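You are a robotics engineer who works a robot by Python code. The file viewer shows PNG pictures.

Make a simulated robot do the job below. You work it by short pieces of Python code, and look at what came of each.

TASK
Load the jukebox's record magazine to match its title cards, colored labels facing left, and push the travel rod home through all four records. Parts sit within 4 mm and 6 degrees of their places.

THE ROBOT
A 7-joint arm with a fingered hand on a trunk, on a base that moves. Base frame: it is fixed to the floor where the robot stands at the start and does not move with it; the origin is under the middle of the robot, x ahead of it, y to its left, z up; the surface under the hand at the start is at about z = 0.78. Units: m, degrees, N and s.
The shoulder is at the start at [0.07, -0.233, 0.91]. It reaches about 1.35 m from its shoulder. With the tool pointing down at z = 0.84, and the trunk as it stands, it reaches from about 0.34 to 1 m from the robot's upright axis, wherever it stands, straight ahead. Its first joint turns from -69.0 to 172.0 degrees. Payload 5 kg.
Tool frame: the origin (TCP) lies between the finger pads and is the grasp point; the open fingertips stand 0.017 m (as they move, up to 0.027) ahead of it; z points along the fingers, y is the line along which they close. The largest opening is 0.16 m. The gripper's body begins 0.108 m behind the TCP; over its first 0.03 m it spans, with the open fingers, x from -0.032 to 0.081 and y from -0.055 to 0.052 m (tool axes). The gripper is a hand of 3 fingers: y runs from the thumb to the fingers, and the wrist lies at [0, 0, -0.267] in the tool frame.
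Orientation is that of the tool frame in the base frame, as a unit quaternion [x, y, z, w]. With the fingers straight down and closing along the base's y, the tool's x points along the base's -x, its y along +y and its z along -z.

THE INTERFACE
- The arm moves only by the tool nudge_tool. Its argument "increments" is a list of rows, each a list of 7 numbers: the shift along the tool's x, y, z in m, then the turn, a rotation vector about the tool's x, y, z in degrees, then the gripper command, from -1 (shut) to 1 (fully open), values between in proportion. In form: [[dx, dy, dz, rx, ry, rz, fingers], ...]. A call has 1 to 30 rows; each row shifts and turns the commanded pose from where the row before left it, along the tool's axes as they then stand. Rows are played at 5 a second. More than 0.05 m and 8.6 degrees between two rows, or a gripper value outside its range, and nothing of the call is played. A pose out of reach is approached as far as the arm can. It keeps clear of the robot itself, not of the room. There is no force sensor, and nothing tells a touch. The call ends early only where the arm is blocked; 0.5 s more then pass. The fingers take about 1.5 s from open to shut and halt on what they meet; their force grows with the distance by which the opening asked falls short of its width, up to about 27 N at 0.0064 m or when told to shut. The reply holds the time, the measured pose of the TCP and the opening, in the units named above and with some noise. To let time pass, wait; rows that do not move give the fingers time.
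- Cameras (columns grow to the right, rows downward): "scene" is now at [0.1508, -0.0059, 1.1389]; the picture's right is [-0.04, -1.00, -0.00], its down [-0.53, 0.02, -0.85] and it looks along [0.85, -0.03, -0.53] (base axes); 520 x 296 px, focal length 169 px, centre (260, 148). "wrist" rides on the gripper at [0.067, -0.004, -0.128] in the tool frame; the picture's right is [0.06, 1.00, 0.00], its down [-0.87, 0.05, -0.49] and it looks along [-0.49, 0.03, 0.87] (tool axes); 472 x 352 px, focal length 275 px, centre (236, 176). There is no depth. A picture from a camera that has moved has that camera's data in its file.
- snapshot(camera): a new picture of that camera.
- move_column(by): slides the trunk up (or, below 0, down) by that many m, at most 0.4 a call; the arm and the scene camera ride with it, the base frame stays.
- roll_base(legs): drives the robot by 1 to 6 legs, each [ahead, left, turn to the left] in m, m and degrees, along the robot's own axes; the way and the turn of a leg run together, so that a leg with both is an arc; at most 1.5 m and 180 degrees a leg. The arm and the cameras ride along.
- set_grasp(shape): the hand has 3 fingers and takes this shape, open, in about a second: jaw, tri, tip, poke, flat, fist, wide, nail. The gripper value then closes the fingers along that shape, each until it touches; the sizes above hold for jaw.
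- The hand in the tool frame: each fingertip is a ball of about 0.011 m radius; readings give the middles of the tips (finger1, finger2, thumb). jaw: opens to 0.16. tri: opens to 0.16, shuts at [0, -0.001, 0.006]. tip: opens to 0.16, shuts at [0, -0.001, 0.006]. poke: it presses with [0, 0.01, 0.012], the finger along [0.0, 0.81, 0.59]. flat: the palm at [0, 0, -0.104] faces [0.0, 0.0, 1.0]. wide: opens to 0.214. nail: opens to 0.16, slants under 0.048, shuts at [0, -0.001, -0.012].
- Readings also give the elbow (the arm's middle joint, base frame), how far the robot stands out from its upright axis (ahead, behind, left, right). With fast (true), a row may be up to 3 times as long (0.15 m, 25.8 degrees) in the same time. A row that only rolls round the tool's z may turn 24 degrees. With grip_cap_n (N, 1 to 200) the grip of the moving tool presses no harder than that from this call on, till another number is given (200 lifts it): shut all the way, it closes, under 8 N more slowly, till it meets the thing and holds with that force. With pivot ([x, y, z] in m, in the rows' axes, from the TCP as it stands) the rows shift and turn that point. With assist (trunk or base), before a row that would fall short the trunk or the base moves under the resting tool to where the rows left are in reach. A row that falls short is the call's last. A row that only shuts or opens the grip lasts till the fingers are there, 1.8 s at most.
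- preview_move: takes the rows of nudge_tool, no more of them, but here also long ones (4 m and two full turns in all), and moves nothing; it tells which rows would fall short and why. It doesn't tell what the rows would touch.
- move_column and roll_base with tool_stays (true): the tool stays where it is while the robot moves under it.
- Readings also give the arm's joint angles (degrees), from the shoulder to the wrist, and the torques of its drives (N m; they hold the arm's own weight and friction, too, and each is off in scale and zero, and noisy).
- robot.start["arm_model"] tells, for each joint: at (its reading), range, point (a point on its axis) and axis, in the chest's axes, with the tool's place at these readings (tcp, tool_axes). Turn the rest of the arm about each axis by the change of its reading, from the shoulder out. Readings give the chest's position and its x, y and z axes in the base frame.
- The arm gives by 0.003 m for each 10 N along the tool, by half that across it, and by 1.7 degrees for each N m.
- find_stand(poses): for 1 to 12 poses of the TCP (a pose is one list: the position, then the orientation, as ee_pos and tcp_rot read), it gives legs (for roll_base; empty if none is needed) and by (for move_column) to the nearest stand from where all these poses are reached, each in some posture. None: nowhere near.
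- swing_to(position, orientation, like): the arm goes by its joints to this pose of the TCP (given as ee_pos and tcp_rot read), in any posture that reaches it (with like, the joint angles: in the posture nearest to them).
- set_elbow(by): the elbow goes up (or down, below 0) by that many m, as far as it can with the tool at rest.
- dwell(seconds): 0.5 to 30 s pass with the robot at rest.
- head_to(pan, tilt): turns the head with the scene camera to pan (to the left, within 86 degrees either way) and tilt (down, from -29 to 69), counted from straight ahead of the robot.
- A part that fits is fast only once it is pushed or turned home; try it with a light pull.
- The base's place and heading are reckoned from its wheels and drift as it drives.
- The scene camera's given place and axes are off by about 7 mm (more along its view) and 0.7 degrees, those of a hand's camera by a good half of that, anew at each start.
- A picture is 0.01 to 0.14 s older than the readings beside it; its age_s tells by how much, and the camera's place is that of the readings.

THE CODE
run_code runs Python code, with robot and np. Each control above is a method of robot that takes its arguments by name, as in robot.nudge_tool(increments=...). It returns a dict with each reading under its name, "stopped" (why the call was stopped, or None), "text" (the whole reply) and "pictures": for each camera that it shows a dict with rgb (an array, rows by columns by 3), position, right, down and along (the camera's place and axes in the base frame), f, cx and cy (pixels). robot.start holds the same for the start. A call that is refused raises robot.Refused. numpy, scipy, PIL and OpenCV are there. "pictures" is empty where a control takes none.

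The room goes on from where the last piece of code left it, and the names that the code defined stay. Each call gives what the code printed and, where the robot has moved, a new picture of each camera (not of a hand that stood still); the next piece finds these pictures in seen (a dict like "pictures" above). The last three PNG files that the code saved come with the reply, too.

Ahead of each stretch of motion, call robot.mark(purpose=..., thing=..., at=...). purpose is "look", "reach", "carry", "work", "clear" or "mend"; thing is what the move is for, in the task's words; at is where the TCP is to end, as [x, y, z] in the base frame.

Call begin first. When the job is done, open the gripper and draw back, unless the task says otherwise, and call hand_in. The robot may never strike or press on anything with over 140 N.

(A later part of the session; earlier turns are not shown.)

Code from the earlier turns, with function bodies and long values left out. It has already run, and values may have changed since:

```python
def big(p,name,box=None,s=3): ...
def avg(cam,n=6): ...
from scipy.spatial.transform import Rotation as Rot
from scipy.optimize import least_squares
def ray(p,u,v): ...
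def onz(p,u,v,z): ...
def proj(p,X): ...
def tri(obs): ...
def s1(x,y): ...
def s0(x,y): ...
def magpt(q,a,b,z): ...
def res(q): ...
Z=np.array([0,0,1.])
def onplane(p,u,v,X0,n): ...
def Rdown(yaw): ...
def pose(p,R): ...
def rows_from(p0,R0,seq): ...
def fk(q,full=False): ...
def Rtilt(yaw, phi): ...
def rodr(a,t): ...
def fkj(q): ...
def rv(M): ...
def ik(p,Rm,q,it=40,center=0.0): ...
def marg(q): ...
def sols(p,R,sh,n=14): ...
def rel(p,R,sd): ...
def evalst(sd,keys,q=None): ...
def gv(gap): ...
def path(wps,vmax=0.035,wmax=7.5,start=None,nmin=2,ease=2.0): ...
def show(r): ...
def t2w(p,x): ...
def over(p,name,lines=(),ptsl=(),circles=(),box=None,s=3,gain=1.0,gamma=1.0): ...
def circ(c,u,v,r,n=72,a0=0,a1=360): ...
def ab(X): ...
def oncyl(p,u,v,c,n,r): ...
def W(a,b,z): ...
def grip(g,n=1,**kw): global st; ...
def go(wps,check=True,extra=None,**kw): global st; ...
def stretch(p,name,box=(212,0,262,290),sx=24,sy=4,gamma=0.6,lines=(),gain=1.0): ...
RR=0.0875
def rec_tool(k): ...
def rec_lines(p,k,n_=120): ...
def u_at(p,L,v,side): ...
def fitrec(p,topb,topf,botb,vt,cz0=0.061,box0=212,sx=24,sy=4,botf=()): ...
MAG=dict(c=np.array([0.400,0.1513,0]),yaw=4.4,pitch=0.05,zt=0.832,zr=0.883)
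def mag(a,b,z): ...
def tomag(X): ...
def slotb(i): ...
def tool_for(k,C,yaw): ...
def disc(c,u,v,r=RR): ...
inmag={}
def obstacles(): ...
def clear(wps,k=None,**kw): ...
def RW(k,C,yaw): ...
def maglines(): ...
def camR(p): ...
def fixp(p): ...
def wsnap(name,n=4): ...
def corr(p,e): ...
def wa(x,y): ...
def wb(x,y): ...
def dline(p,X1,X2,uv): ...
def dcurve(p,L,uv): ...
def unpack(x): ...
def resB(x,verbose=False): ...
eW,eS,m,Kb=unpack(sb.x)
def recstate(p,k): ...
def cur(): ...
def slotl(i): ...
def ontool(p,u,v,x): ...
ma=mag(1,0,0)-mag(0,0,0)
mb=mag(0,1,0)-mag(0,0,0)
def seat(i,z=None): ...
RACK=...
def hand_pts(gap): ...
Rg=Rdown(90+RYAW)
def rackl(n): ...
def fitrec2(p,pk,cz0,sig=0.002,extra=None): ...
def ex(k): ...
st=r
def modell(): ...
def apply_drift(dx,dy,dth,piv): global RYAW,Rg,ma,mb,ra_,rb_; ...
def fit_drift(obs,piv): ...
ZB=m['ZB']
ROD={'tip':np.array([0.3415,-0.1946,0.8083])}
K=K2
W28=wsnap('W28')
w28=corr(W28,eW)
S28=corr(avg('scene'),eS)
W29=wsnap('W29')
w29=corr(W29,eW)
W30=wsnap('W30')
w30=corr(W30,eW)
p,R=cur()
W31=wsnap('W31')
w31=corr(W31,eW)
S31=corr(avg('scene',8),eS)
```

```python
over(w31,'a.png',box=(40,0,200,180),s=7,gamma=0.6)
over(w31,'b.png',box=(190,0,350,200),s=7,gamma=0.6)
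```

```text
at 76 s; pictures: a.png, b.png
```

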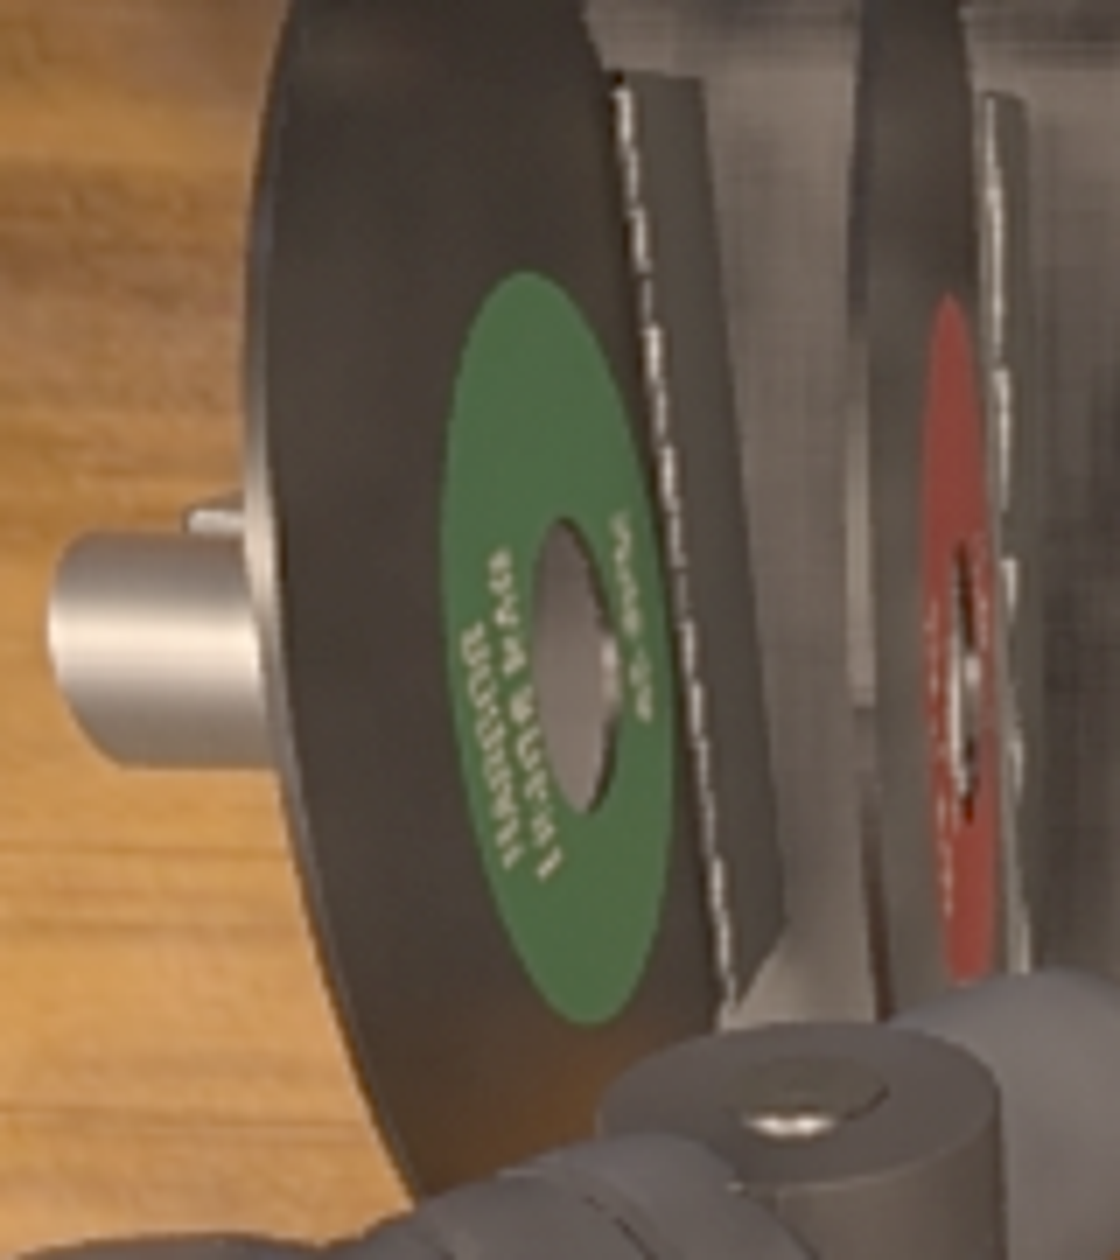

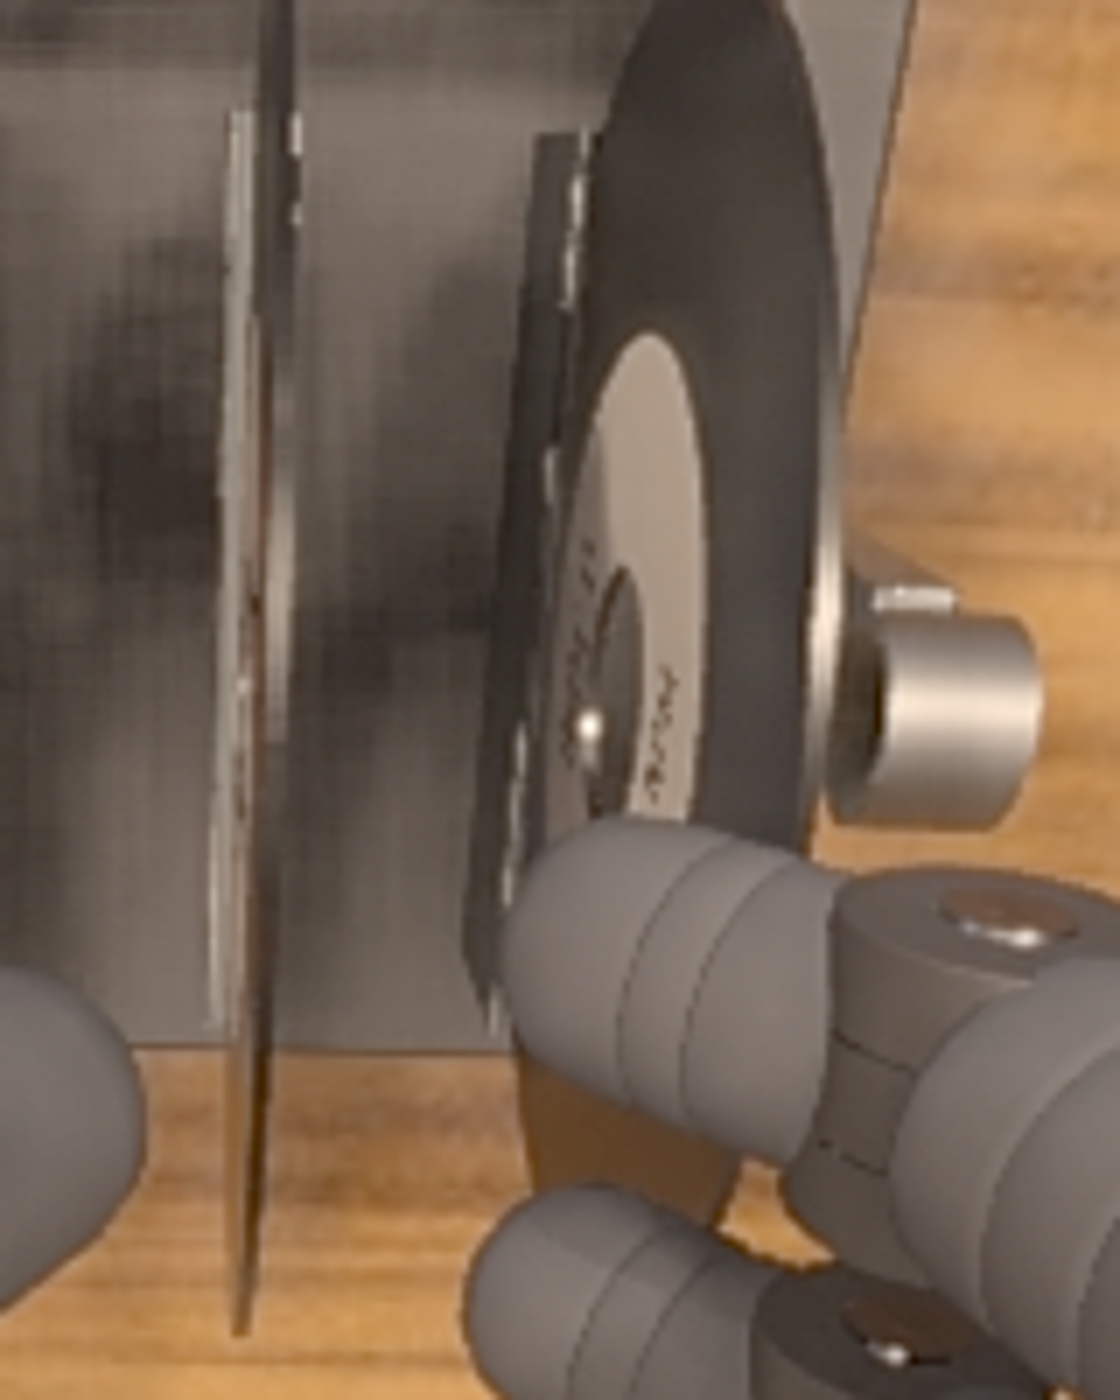

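```python
fa=lambda x,y:(40+x/7,y/7);fb=lambda x,y:(190+x/7,y/7)
MAG['pitch']=0.05
def resC(x):
    t=x[:3];yaw=x[3];o=[]
    def M(a,b,z): return mag(a-b*np.radians(yaw),b+a*np.radians(yaw),z)+t
    zt=MAG['zt'];w=.0047;L=.0703
    for a,b,uv in[(-L,slotb(4)+w,fa(618,72)),(L,slotb(4)+w,fa(733,1020)),(-L,slotb(3)+w,fa(988,92)),(-L,slotb(2)-w,fb(235,112)),(-L,slotb(2)+w,fb(298,116)),(L,slotb(2)-w,fb(210,1028)),(-L,slotb(1)-w,fb(585,131)),(L,slotb(1)-w,fb(492,1035))]:
        o+=list(proj(w31,M(a,b,zt))[0]-uv)
    o.append(dline(w31,M(-L,slotb(3)+w,zt),M(L,slotb(3)+w,zt),fa(1010,600)))
    recs={4:([fa(290,10),fa(250,220),fa(243,420),fa(262,720),fa(320,950),fa(405,1190)],[fa(525,270),fa(442,520),fa(470,830),fa(590,1025),fa(672,780),fa(630,450)],1),
          3:([fa(860,20),fa(848,250),fa(846,550),fa(860,820),fa(876,1000)],[fa(950,292),fa(922,480),fa(930,800),fa(995,800),fa(983,450)],1),
          1:([fb(785,10),fb(828,220),fb(842,450),fb(835,700),fb(812,850)],[fb(648,332),fb(705,500),fb(700,750),fb(580,470)],-1)}
    for j,(i,(rim,lab,sg)) in enumerate(recs.items()):
        da,db,dz,lean=x[4+4*j:8+4*j];c=M(da,slotb(i)+db,MAG['zr']+dz);up=Z*np.cos(np.radians(lean))+mb*np.sin(np.radians(lean));n=np.cross(up,ma);aa=M(1,0,0)-M(0,0,0)
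        for uv in rim: o.append(dcurve(w31,circ(c-sg*n*0.001,aa,up,RR,400),uv))
        for uv in lab: o.append(dcurve(w31,circ(c+sg*n*0.001,aa,up,x[16],300),uv))
        o.append(dz/0.002)
    return np.array(o)
s=least_squares(resC,[0,0,0,0]+[0,0.002,0,2]*2+[0,0,0,0,0.048],x_scale=[.001]*3+[.1]+[.001,.001,.001,.3]*3+[.001]);print(s.x[:4]);print(s.x[4:16].reshape(3,4),s.x[16]);print(s.fun.round(1))
```

```text
[-0.0012  0.      0.0011 -0.0083]
[[-0.0004  0.0016 -0.0009  1.7884]
 [-0.0004  0.003  -0.      2.4253]
 [ 0.0002 -0.0001 -0.0003  0.3554]] 0.04770695699658413
[ 0.6 -0.   0.5 -0.2  0.3  0.2 -0.6 -0.3 -0.1 -0.3  0.   0.4 -0.6 -0.1 -0.2  0.3  0.1  0.3  0.1  0.  -0.9  0.6  0.   0.1  0.3 -0.4  0.6 -0.2  0.3
 -0.5 -0.   0.2 -0.2  0.   0.2  0.  -0.2 -0.1  0.2 -0.3 -0.  -0.2 -0.8 -0.2  0.6 -0.2  0.3  0.4  0.6  0.  -0.1]
at 76 s; pictures: none, as the robot has not moved
```

```python
print(st['robot x, y, heading'],st['elbow'])
def emul(seq,sd):
    x,y,h=st['robot x, y, heading'];Ra=Rot.from_euler('z',h-sd[2],degrees=True)
    return [(Ra.apply(np.array(p)-[sd[0],sd[1],0])+[x,y,0],Ra*R,g) for p,R,g in seq]
gp=ROD['tip']-mb*0.16
seqD=[(gp+[0,0,0.09],Rg,0),(gp+[0,0,0.004],Rg,0),(gp+[0,0,0.05],Rg,0),(mag(0,-0.31,0.89),Rg,0),(mag(0,-0.16,0.89),Rg,0),(mag(0,-0.30,0.89),Rg,0),(mag(0,-0.15,0.89),Rg,0),(mag(0,-0.2,1.0),Rg,0)]
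for sd in((-0.08,-0.06,-22),(-0.06,0,-28),(-0.11,-0.06,-22),(-0.11,-0.08,-15)):
    m_,qs=evalst((sd[0],sd[1],0,sd[2]),[(p,R) for p,R,g in seqD],np.array(st['joint angles']))
    print(sd,m_.round(0),robot.preview_move(increments=rows_from(*cur(),emul(seqD,sd)))['text'].split('\n')[0])
```

```text
[-0.031, 0.0767, 28.5] [0.4375, -0.2951, 1.3468]
(-0.08, -0.06, -22) [16. 11. 13. 23. 11. 23. 10. 15.] every row is in reach
(-0.06, 0, -28) [18. 13. 15. 24. 13. 24. 12. 17.] every row is in reach
(-0.11, -0.06, -22) [18. 14. 17. 22. 10. 21.  9. 14.] every row is in reach
(-0.11, -0.08, -15) [15. 11. 13. 24. 14. 24. 13. 17.] every row is in reach
at 76 s; pictures: scene, wrist
```

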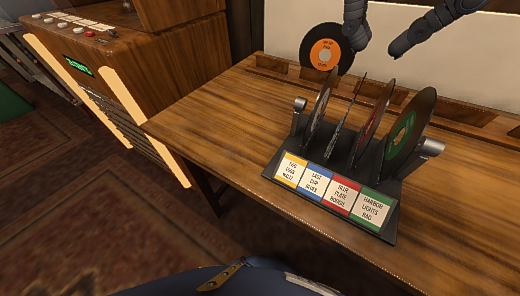

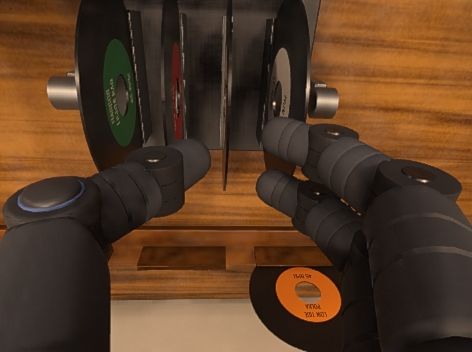

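```python
x,y,h=st['robot x, y, heading'];sd=(-0.09,-0.05,-22)
d=Rot.from_euler('z',-h,degrees=True).apply([sd[0]-x,sd[1]-y,0])[:2];th=np.radians(sd[2]-h)
V=np.array([[np.sin(th),-(1-np.cos(th))],[1-np.cos(th),np.sin(th)]])/th;v=np.linalg.solve(V,d);print(v)
robot.mark(purpose="reach",thing="travel rod",at=list(gp+[0,0,0.004]))
r=robot.roll_base(legs=[[float(v[0]),float(v[1]),float(sd[2]-h)]]);st=r;print(r['text'])
S32r=avg('scene',8);S32=corr(S32r,eS);W32=wsnap('W32');w32=corr(W32,eW)
over(S32,'a.png',lines=modell()+[[ROD['tip'],ROD['tip']-mb*0.266]],gamma=0.7)
over(w32,'b.png',lines=modell(),ptsl=[ROD['tip'],ROD['tip']-mb*0.266],gamma=0.7)
```

```text
[-0.0683 -0.1272]
clock: 79.2
ee_pos: [0.2579, -0.3208, 1.0266]
tcp_rot: [0.393, 0.919, 0.026, 0.009]
finger_gap: 0.0239
shape: jaw
fingertips: [[0.0153, 0.0225, 0.0068], [-0.0147, 0.0232, 0.0065], [0.0, -0.024, 0.0044]]
joint angles: [160.6, 37.9, -105.7, 128.2, -73.5, 59.8, 117.0]
joint torques: [21.98, -10.45, 11.55, -16.49, 0.3, -0.07, 0.1]
elbow: [-0.0796, -0.6447, 1.3453]
trunk travel left (down, up): [-0.3, 0.64]
robot x, y, heading: [-0.0848, -0.0494, -22.6]
stands out: [0.478, 0.28, 0.28, 0.643]
chest position: [-0.0872, -0.0517, 0.9103]
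chest axes: [[0.9243, -0.3815, -0.0022], [0.3815, 0.9243, 0.0036], [0.0007, -0.0042, 1.0]]
head pan, tilt: [8.1, 49.9]
at 79 s; pictures: scene, wrist, a.png, b.png
```

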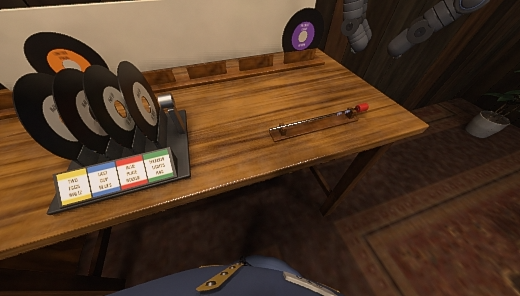

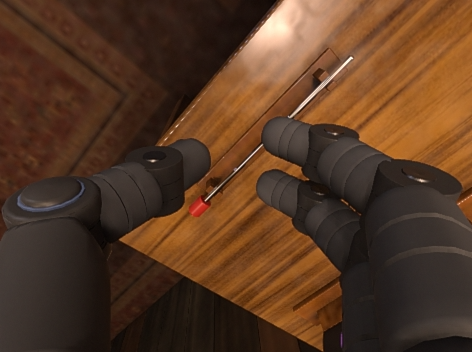

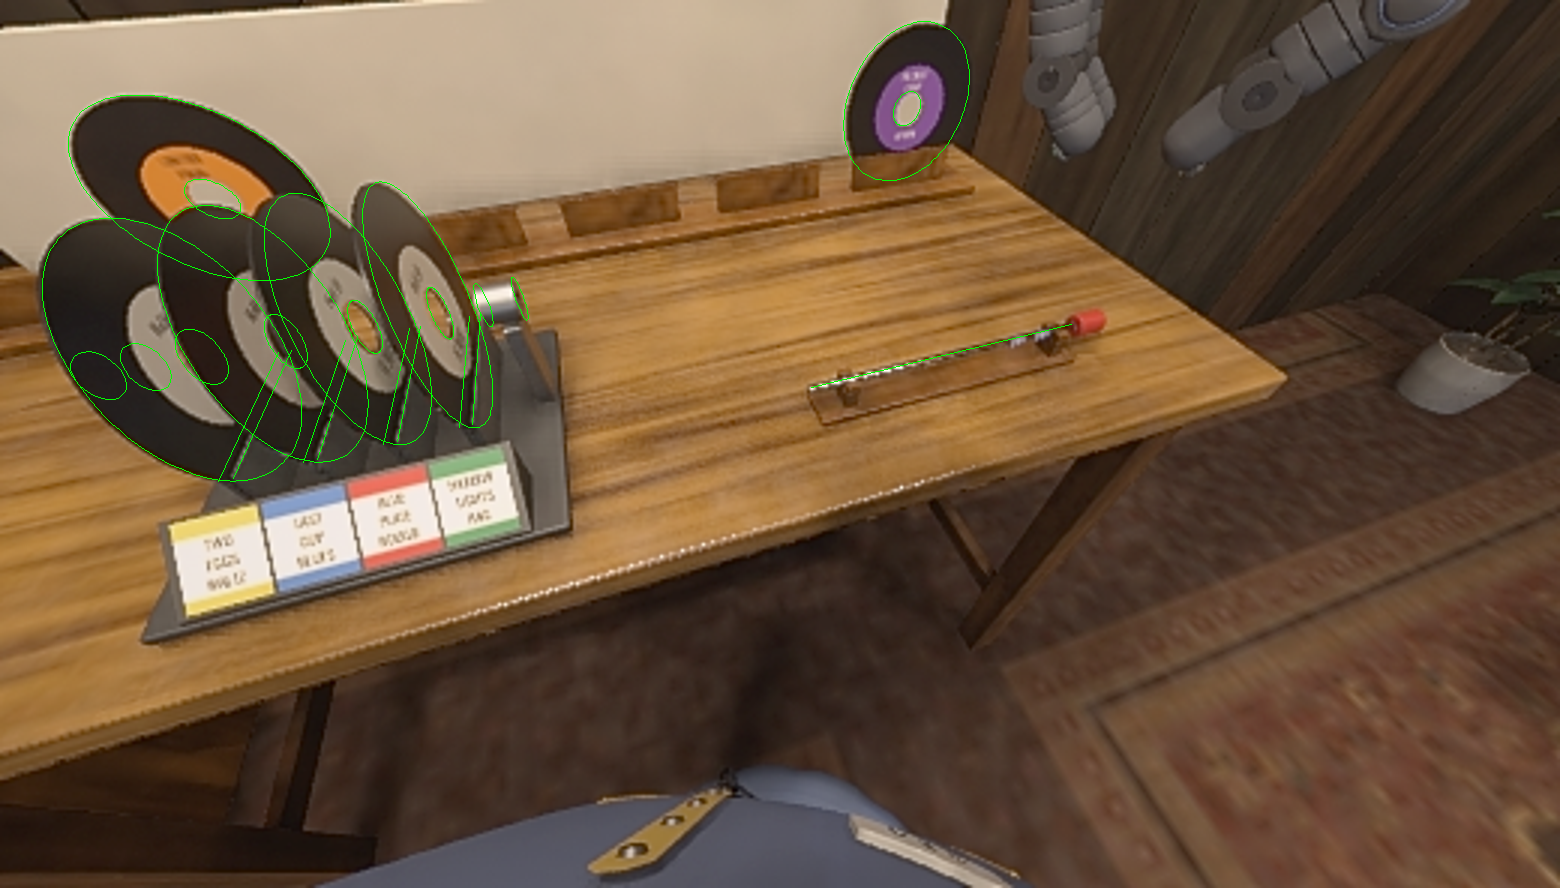

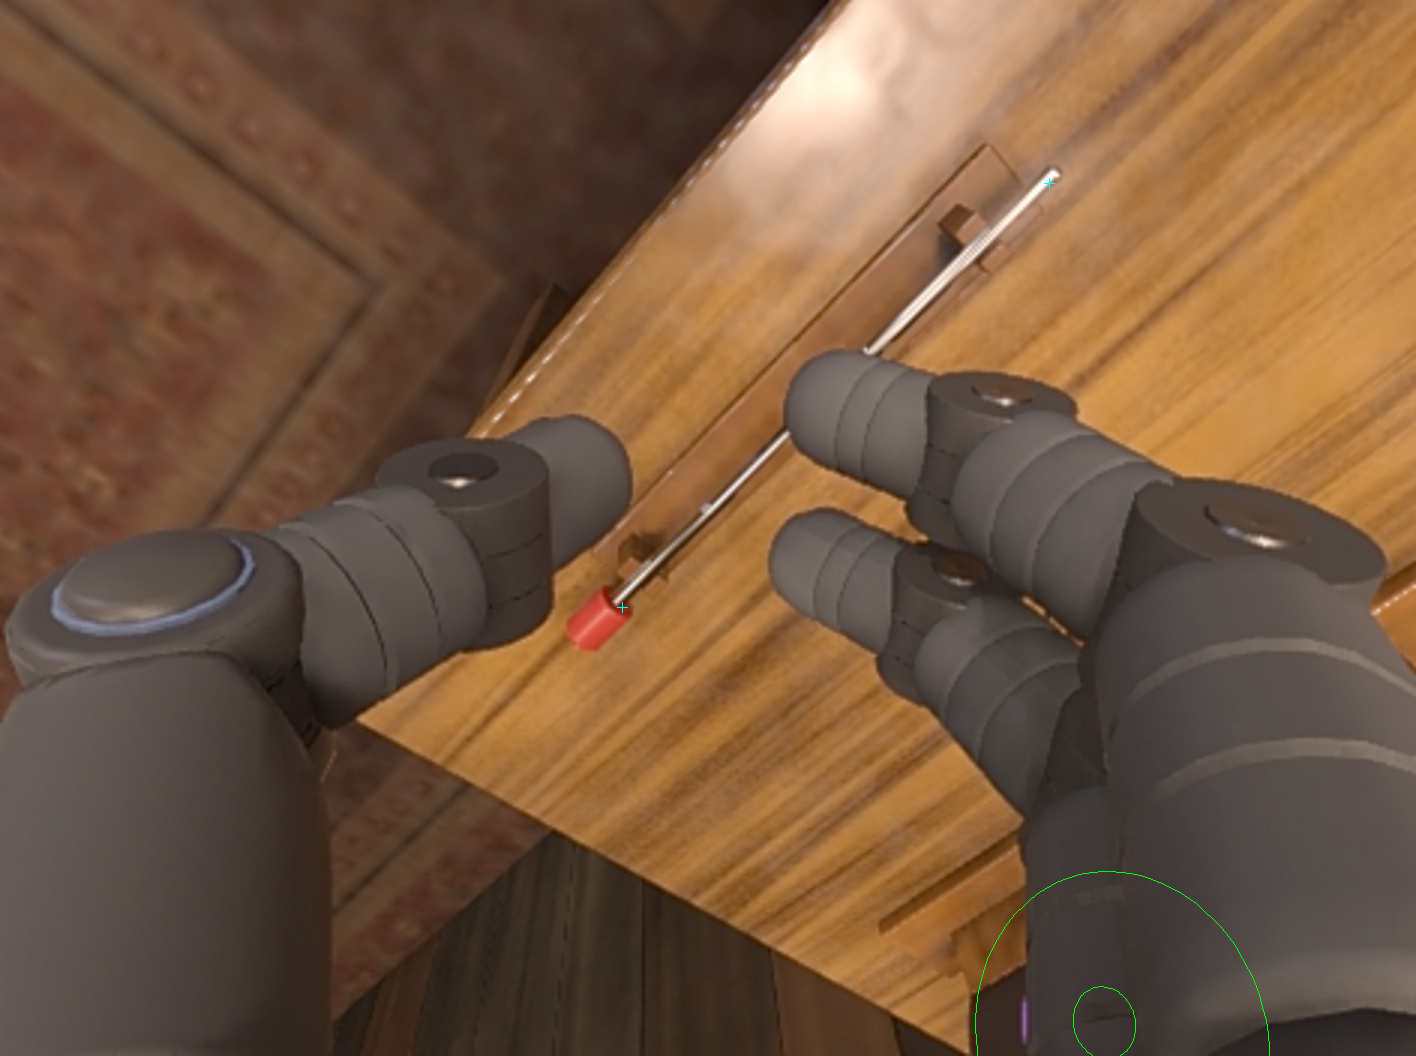

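```python
over(w32,'a.png',box=(300,40,370,110),s=14)
over(w32,'b.png',box=(175,160,245,230),s=14)
over(S32,'c.png',box=(260,95,380,150),s=12,gamma=0.8)
```

```text
at 79 s; pictures: a.png, b.png, c.png
```

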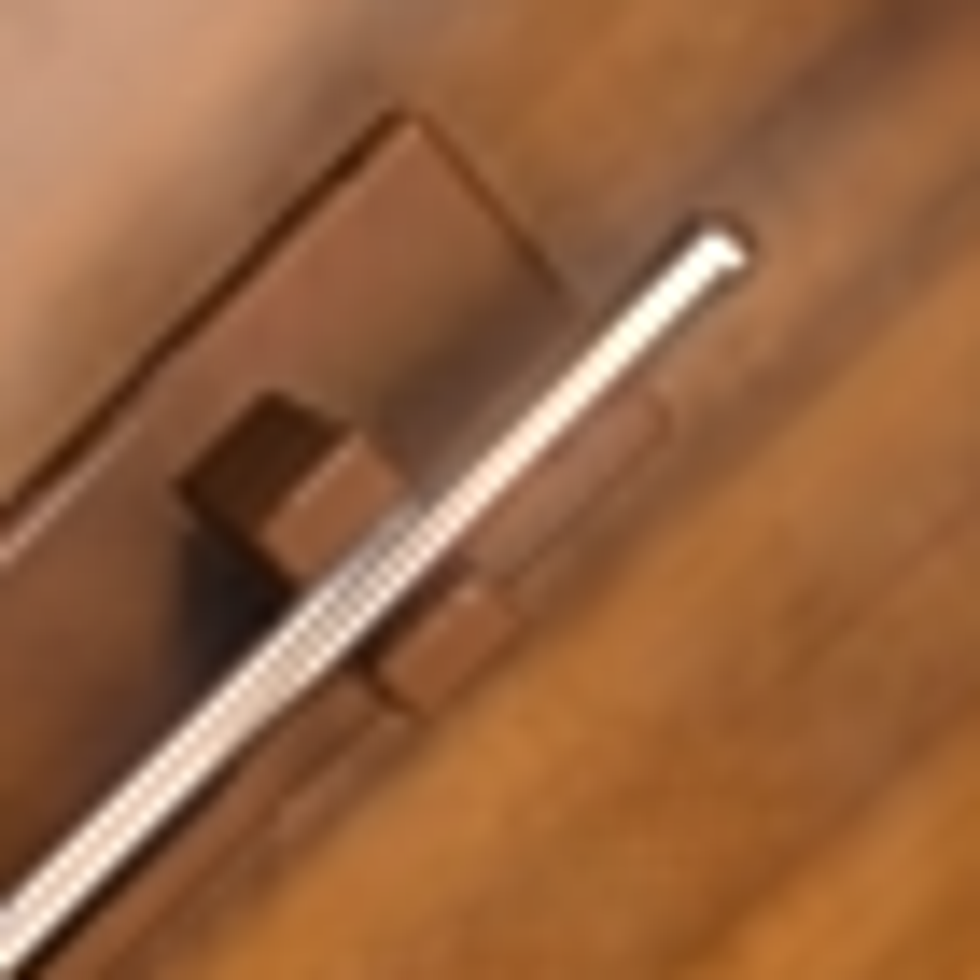

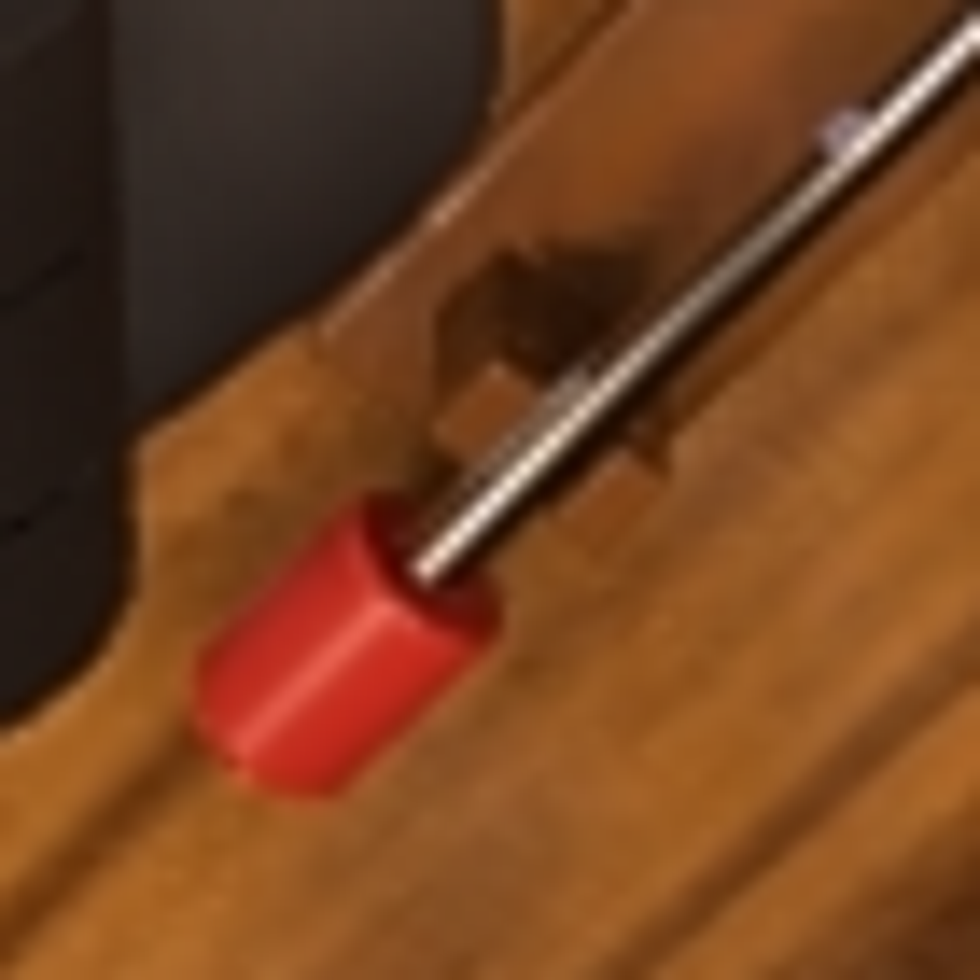

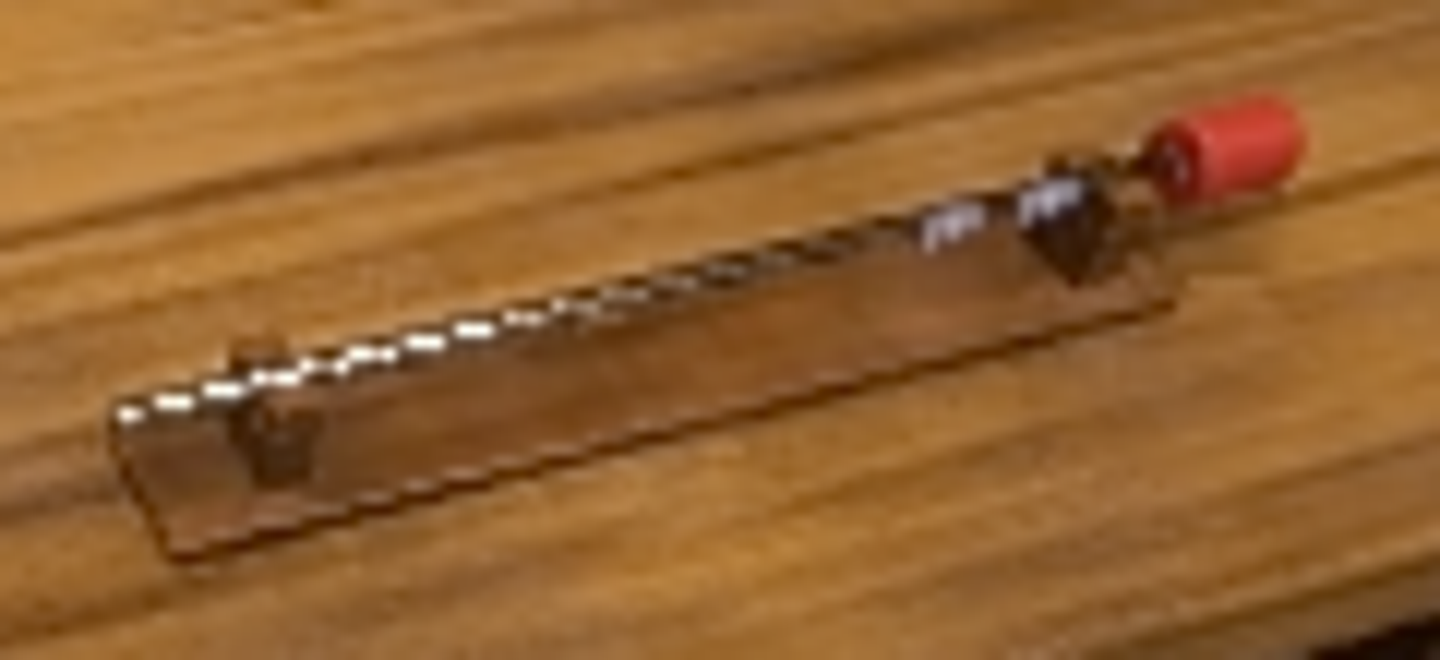

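```python
sc=lambda x,y:(260+x/12,95+y/12)
tip,e=tri([(w32,300+742/14,40+228/14),(S32,*sc(108,414))]);print('tip',tip,e)
kf,e=tri([(w32,175+426/14,160+570/14),(S32,*sc(1172,163))]);print('knob face',kf,e)
ke,e=tri([(w32,175+270/14,160+730/14),(S32,*sc(1280,136))]);print('knob end',ke,e)
pc,e=tri([(w32,300+408/14,40+115/14),(S32,*sc(178,555))]);print('plate corner',pc,e)
print('len',np.linalg.norm(tip-kf),'knob',np.linalg.norm(ke-kf),'yaw',np.degrees(np.arctan2(-(tip-kf)[0],(tip-kf)[1])))
dep=(kf-w32['position'])@w32['along'];print('knob dia',np.hypot(490-362,635-503)/14*dep/275)
dep=((tip*0.7+kf*0.3)-w32['position'])@w32['along'];print('rod dia',np.hypot(45,45)/14*dep/275,dep)
over(S32,'a.png',box=(30,80,200,220),s=8,gamma=0.7,lines=maglines())
```

```text
tip [ 0.3401 -0.1927  0.8111] [array([0.1, 0. ]), array([0., 0.])]
knob face [ 0.3594 -0.4609  0.8103] [array([0.4, 0. ]), array([0.2, 0.1])]
knob end [ 0.3594 -0.4869  0.8136] [array([-0.5, -0. ]), array([-0.3, -0.1])]
plate corner [ 0.321  -0.2032  0.7849] [array([-0.3, -0. ]), array([-0.1, -0.1])]
len 0.2689596726097142 knob 0.02620399114362491 yaw 4.10377506543827
knob dia 0.019591081052675416
rod dia 0.005756436148369225 0.34824661974489135
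at 79 s; pictures: a.png
```

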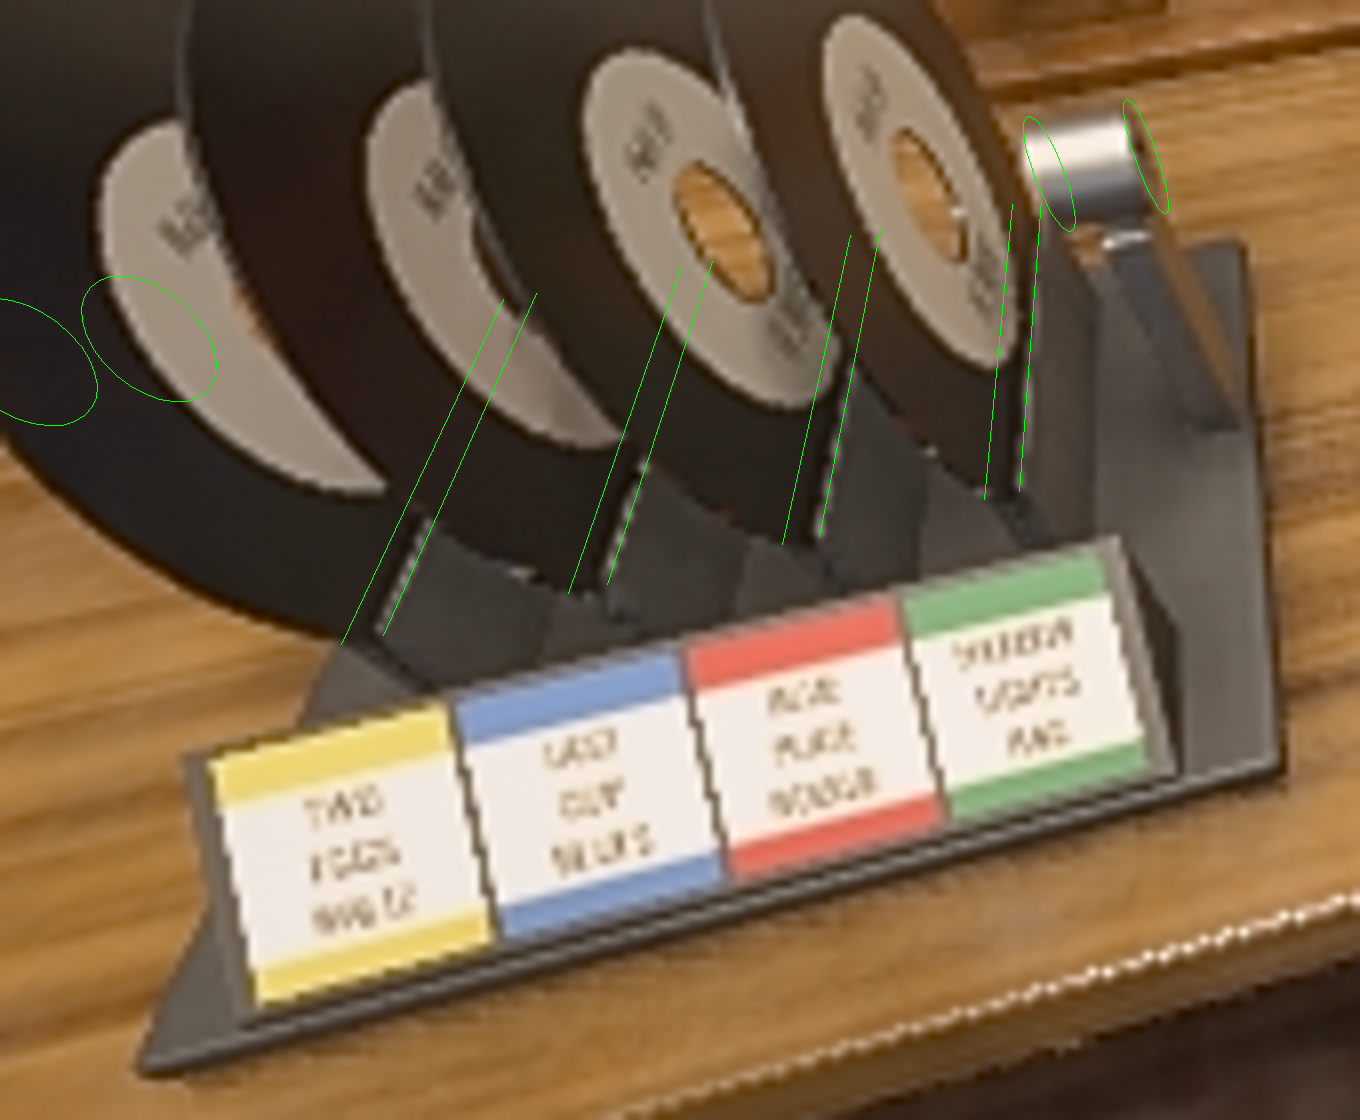

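```python
obs=[(S32,mag(m['Pa'],m['PW'],ZB),(30+138/8,80+1062/8),1),(S32,mag(m['Pa'],-m['PW'],ZB),(30+1283/8,80+760/8),1),(S32,mag(m['PL'],-m['PW'],ZB),(30+1243/8,80+240/8),1),(S32,mag(0,-0.1315,MAG['zr']),(30+1146/8,80+163/8),0.7),(S32,RACK['purple'],(908/3,108/3),0.7)]
piv=MAG['c'].copy();dr=fit_drift(obs,piv);f=apply_drift(*dr,piv);print(MAG)
RZ=0.8108;ryaw=4.15;rd=np.array([-np.sin(np.radians(ryaw)),np.cos(np.radians(ryaw)),0])
kf[2]=RZ;KC=kf-rd*0.014
Rk=Rdown(90+ryaw)
wps=[(KC+[-0.02,0.02,0.115],Rdown(70),gv(0.04)),(KC+[0,0,0.06],Rk,gv(0.042))]
seqD=wps+[(KC+[0,0,0.005],Rk,0),(KC+[0,0,0.05],Rk,0),(mag(0,-0.44,0.89),Rg,0),(mag(0,-0.155,0.89),Rg,0)]
print(robot.preview_move(increments=rows_from(*cur(),seqD))['text'])
robot.mark(purpose="reach",thing="travel rod's knob",at=list(KC+[0,0,0.005]))
r=go(wps,wmax=8)
W33=wsnap('W33');w33=corr(W33,eW);S33=corr(avg('scene',8),eS)
ad=np.cross(rd,Z)
def rodl(kf,rd,n=0.269):
    u=np.cross(rd,Z);u/=np.linalg.norm(u);v=np.cross(u,rd)
    return [[kf+u*0.003,kf+rd*n+u*0.003],[kf-u*0.003,kf+rd*n-u*0.003],circ(kf,u,v,0.01,30),circ(kf-rd*0.028,u,v,0.01,30)]
over(w33,'a.png',lines=rodl(kf,rd),gamma=0.8)
```

```text
drift [-0.0006 -0.0015 -0.0382] [-0.4  0.7 -0.3 -0.6 -0.5 -0.4  0.7 -0.9  0.2  0.6]
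{'c': array([0.4053, 0.146 , 0.    ]), 'yaw': np.float64(4.527729637548312), 'pitch': 0.05, 'zt': np.float64(0.835537397457575), 'zr': np.float64(0.8851347455421842)}
every row is in reach
fingertips at the last pose, as now bent (base frame): [[0.394, -0.025, 0.882], [0.392, 0.005, 0.882], [0.44, -0.007, 0.884]]
t 84.3 p [ 0.3589 -0.4768  0.8715] eul [94.3   0.16 -0.17] gap 0.0402 stopped None
 q [151.2, 39.6, -126.6, 124.7, -71.2, 40.0, -40.0] tq [32.53, -12.94, 15.87, -13.04, 0.31, -0.03, 0.03] chest [-0.0874, -0.053, 0.91]
 tips [[0.0153, 0.031, 0.0065], [-0.015, 0.0313, 0.0063], [0.0006, -0.0322, 0.0052]]
 ab [ 0.3204 -0.5035  0.8715] err [-0.0015 -0.0019  0.0007]
at 84 s; pictures: scene, wrist, a.png
```

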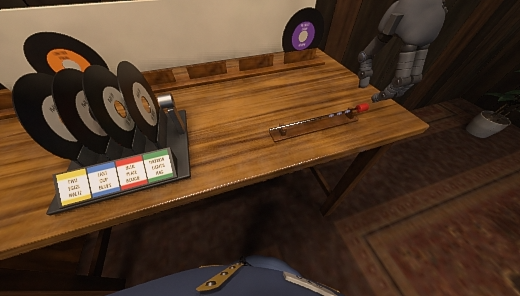

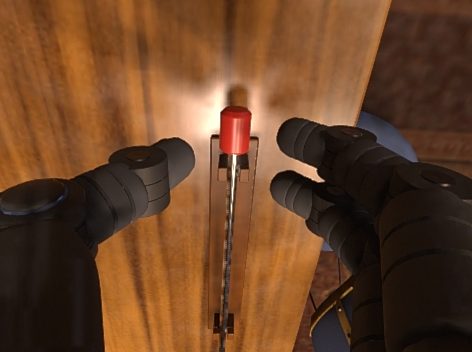

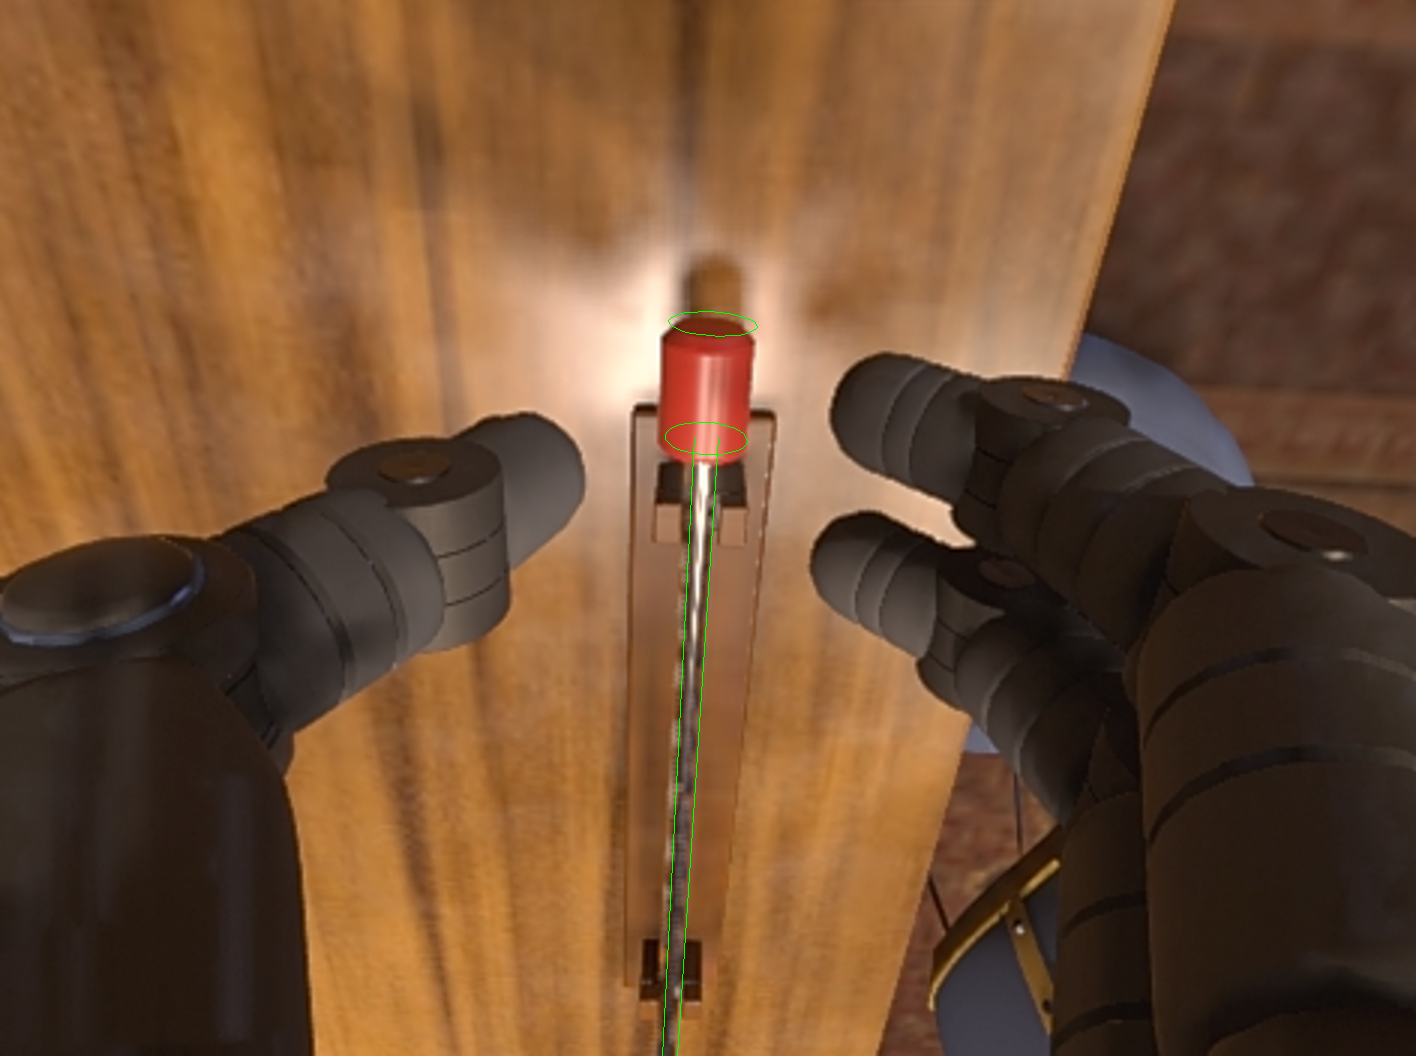

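```python
over(w33,'a.png',box=(205,95,270,190),s=12,gamma=0.8)
over(w33,'b.png',box=(195,290,260,352),s=12,gamma=0.6)
```

```text
at 84 s; pictures: a.png, b.png
```

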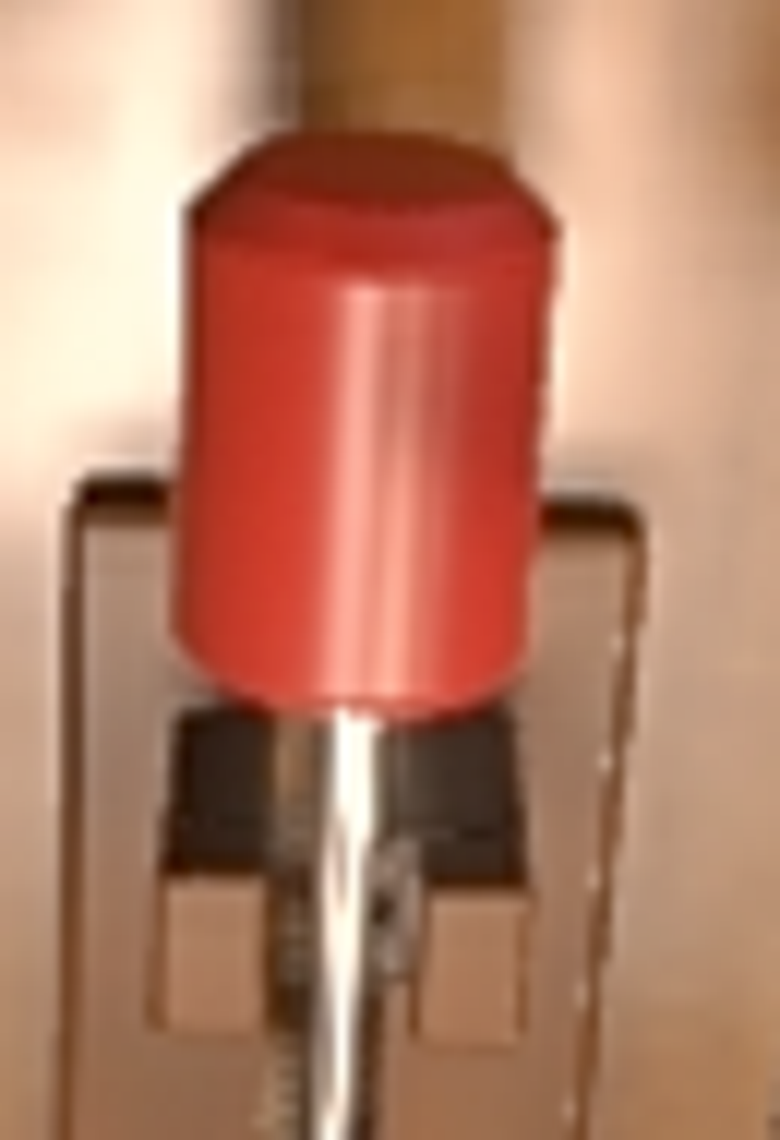

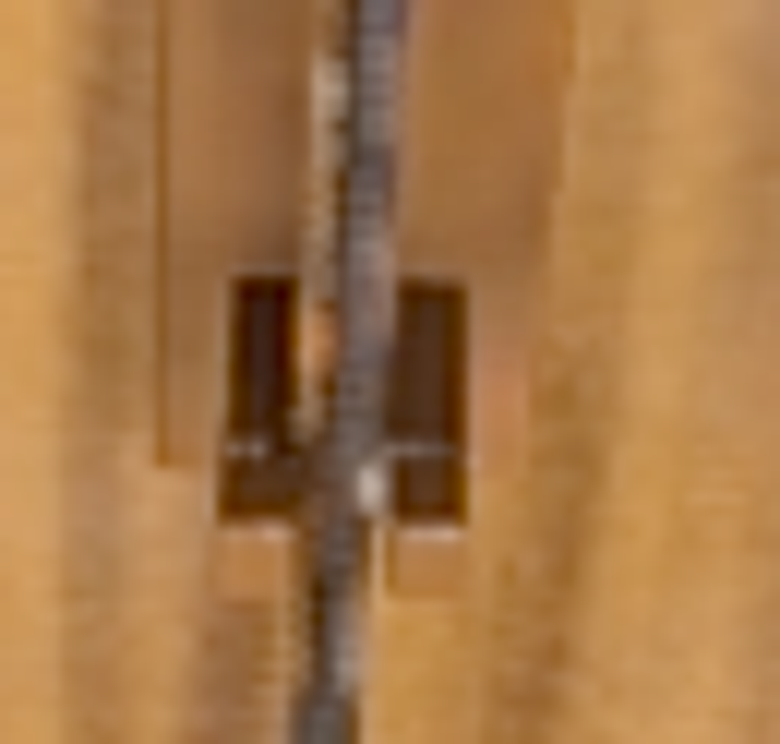

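```python
ka=lambda x,y:(205+x/12,95+y/12);kb=lambda x,y:(195+x/12,290+y/12)
print('face',tri([(w32,175+426/14,160+570/14),(S32,*sc(1172,163)),(w33,*ka(350,650))]))
print('face w',tri([(w32,175+426/14,160+570/14),(w33,*ka(350,650))]))
for n,uv in dict(end=ka(385,172),ch=ka(375,225),face=ka(350,650),s1=ka(335,760),s2=ka(320,1100),s3=kb(360,40),s4=kb(325,700)).items():
    X=onz(w33,*uv,RZ);print(n,X,round((X-kf)@rd,4),round((X-kf)@ad,4))
print(w33['p'],w33['p_read'])
```

```text
face (array([ 0.359 , -0.4596,  0.8117]), [array([ 0.8, -0.1]), array([ 0. , -0.2]), array([ 1.5, -1. ])])
face w (array([ 0.3591, -0.4596,  0.8126]), [array([0.7, 0.3]), array([ 1.5, -0.6])])
end [ 0.3617 -0.4877  0.8108] -0.0269 0.0004
ch [ 0.3618 -0.4846  0.8108] -0.0238 0.0008
face [ 0.36   -0.4583  0.8108] 0.0026 0.0008
s1 [ 0.36   -0.4508  0.8108] 0.0101 0.0013
s2 [ 0.3579 -0.4261  0.8108] 0.0349 0.0011
s3 [ 0.3494 -0.2992  0.8108] 0.1621 0.0018
s4 [ 0.3421 -0.2006  0.8108] 0.2609 0.0017
[ 0.361  -0.4749  0.8698] [ 0.3589 -0.4768  0.8715]
at 84 s; pictures: none, as the robot has not moved
```

```python
RZ=0.8113;kf=kf+rd*0.002+ad*0.0012;kf[2]=RZ
GP=kf+rd*0.068
robot.mark(purpose="reach",thing="travel rod's shaft",at=list(GP+[0,0,0.0045]))
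r=go([(GP-rd*0.008+[0,0,0.035],Rk,gv(0.035)),(GP+[0,0,0.0045],Rk,gv(0.028))],vmax=0.02)
W34=wsnap('W34');w34=corr(W34,eW);S34=corr(avg('scene',8),eS)
print('rod in tool',w34['R'].inv().apply(GP-w34['p']))
over(w34,'a.png',lines=rodl(kf,rd),gamma=0.8)
over(S34,'b.png',box=(260,60,400,160),s=10,gamma=0.8,circles=[(t2w(w34,x),0.01) for x in W34['tips']],lines=rodl(kf,rd))
```

```text
t 86.4 p [ 0.353  -0.391   0.8174] eul [94.21  0.01  0.16] gap 0.0274 stopped None
 q [145.2, 35.8, -120.4, 131.5, -64.9, 35.5, -24.9] tq [32.98, -9.1, 16.07, -11.71, 0.43, -0.05, 0.17] chest [-0.0864, -0.0515, 0.9099]
 tips [[0.0146, 0.0242, 0.006], [-0.0148, 0.0247, 0.0057], [-0.0001, -0.0246, 0.0045]]
 ab [ 0.3212 -0.4175  0.8174] err [-0.0025  0.      0.0016]
rod in tool [-0.0011 -0.0014  0.006 ]
at 86 s; pictures: scene, wrist, a.png, b.png
```

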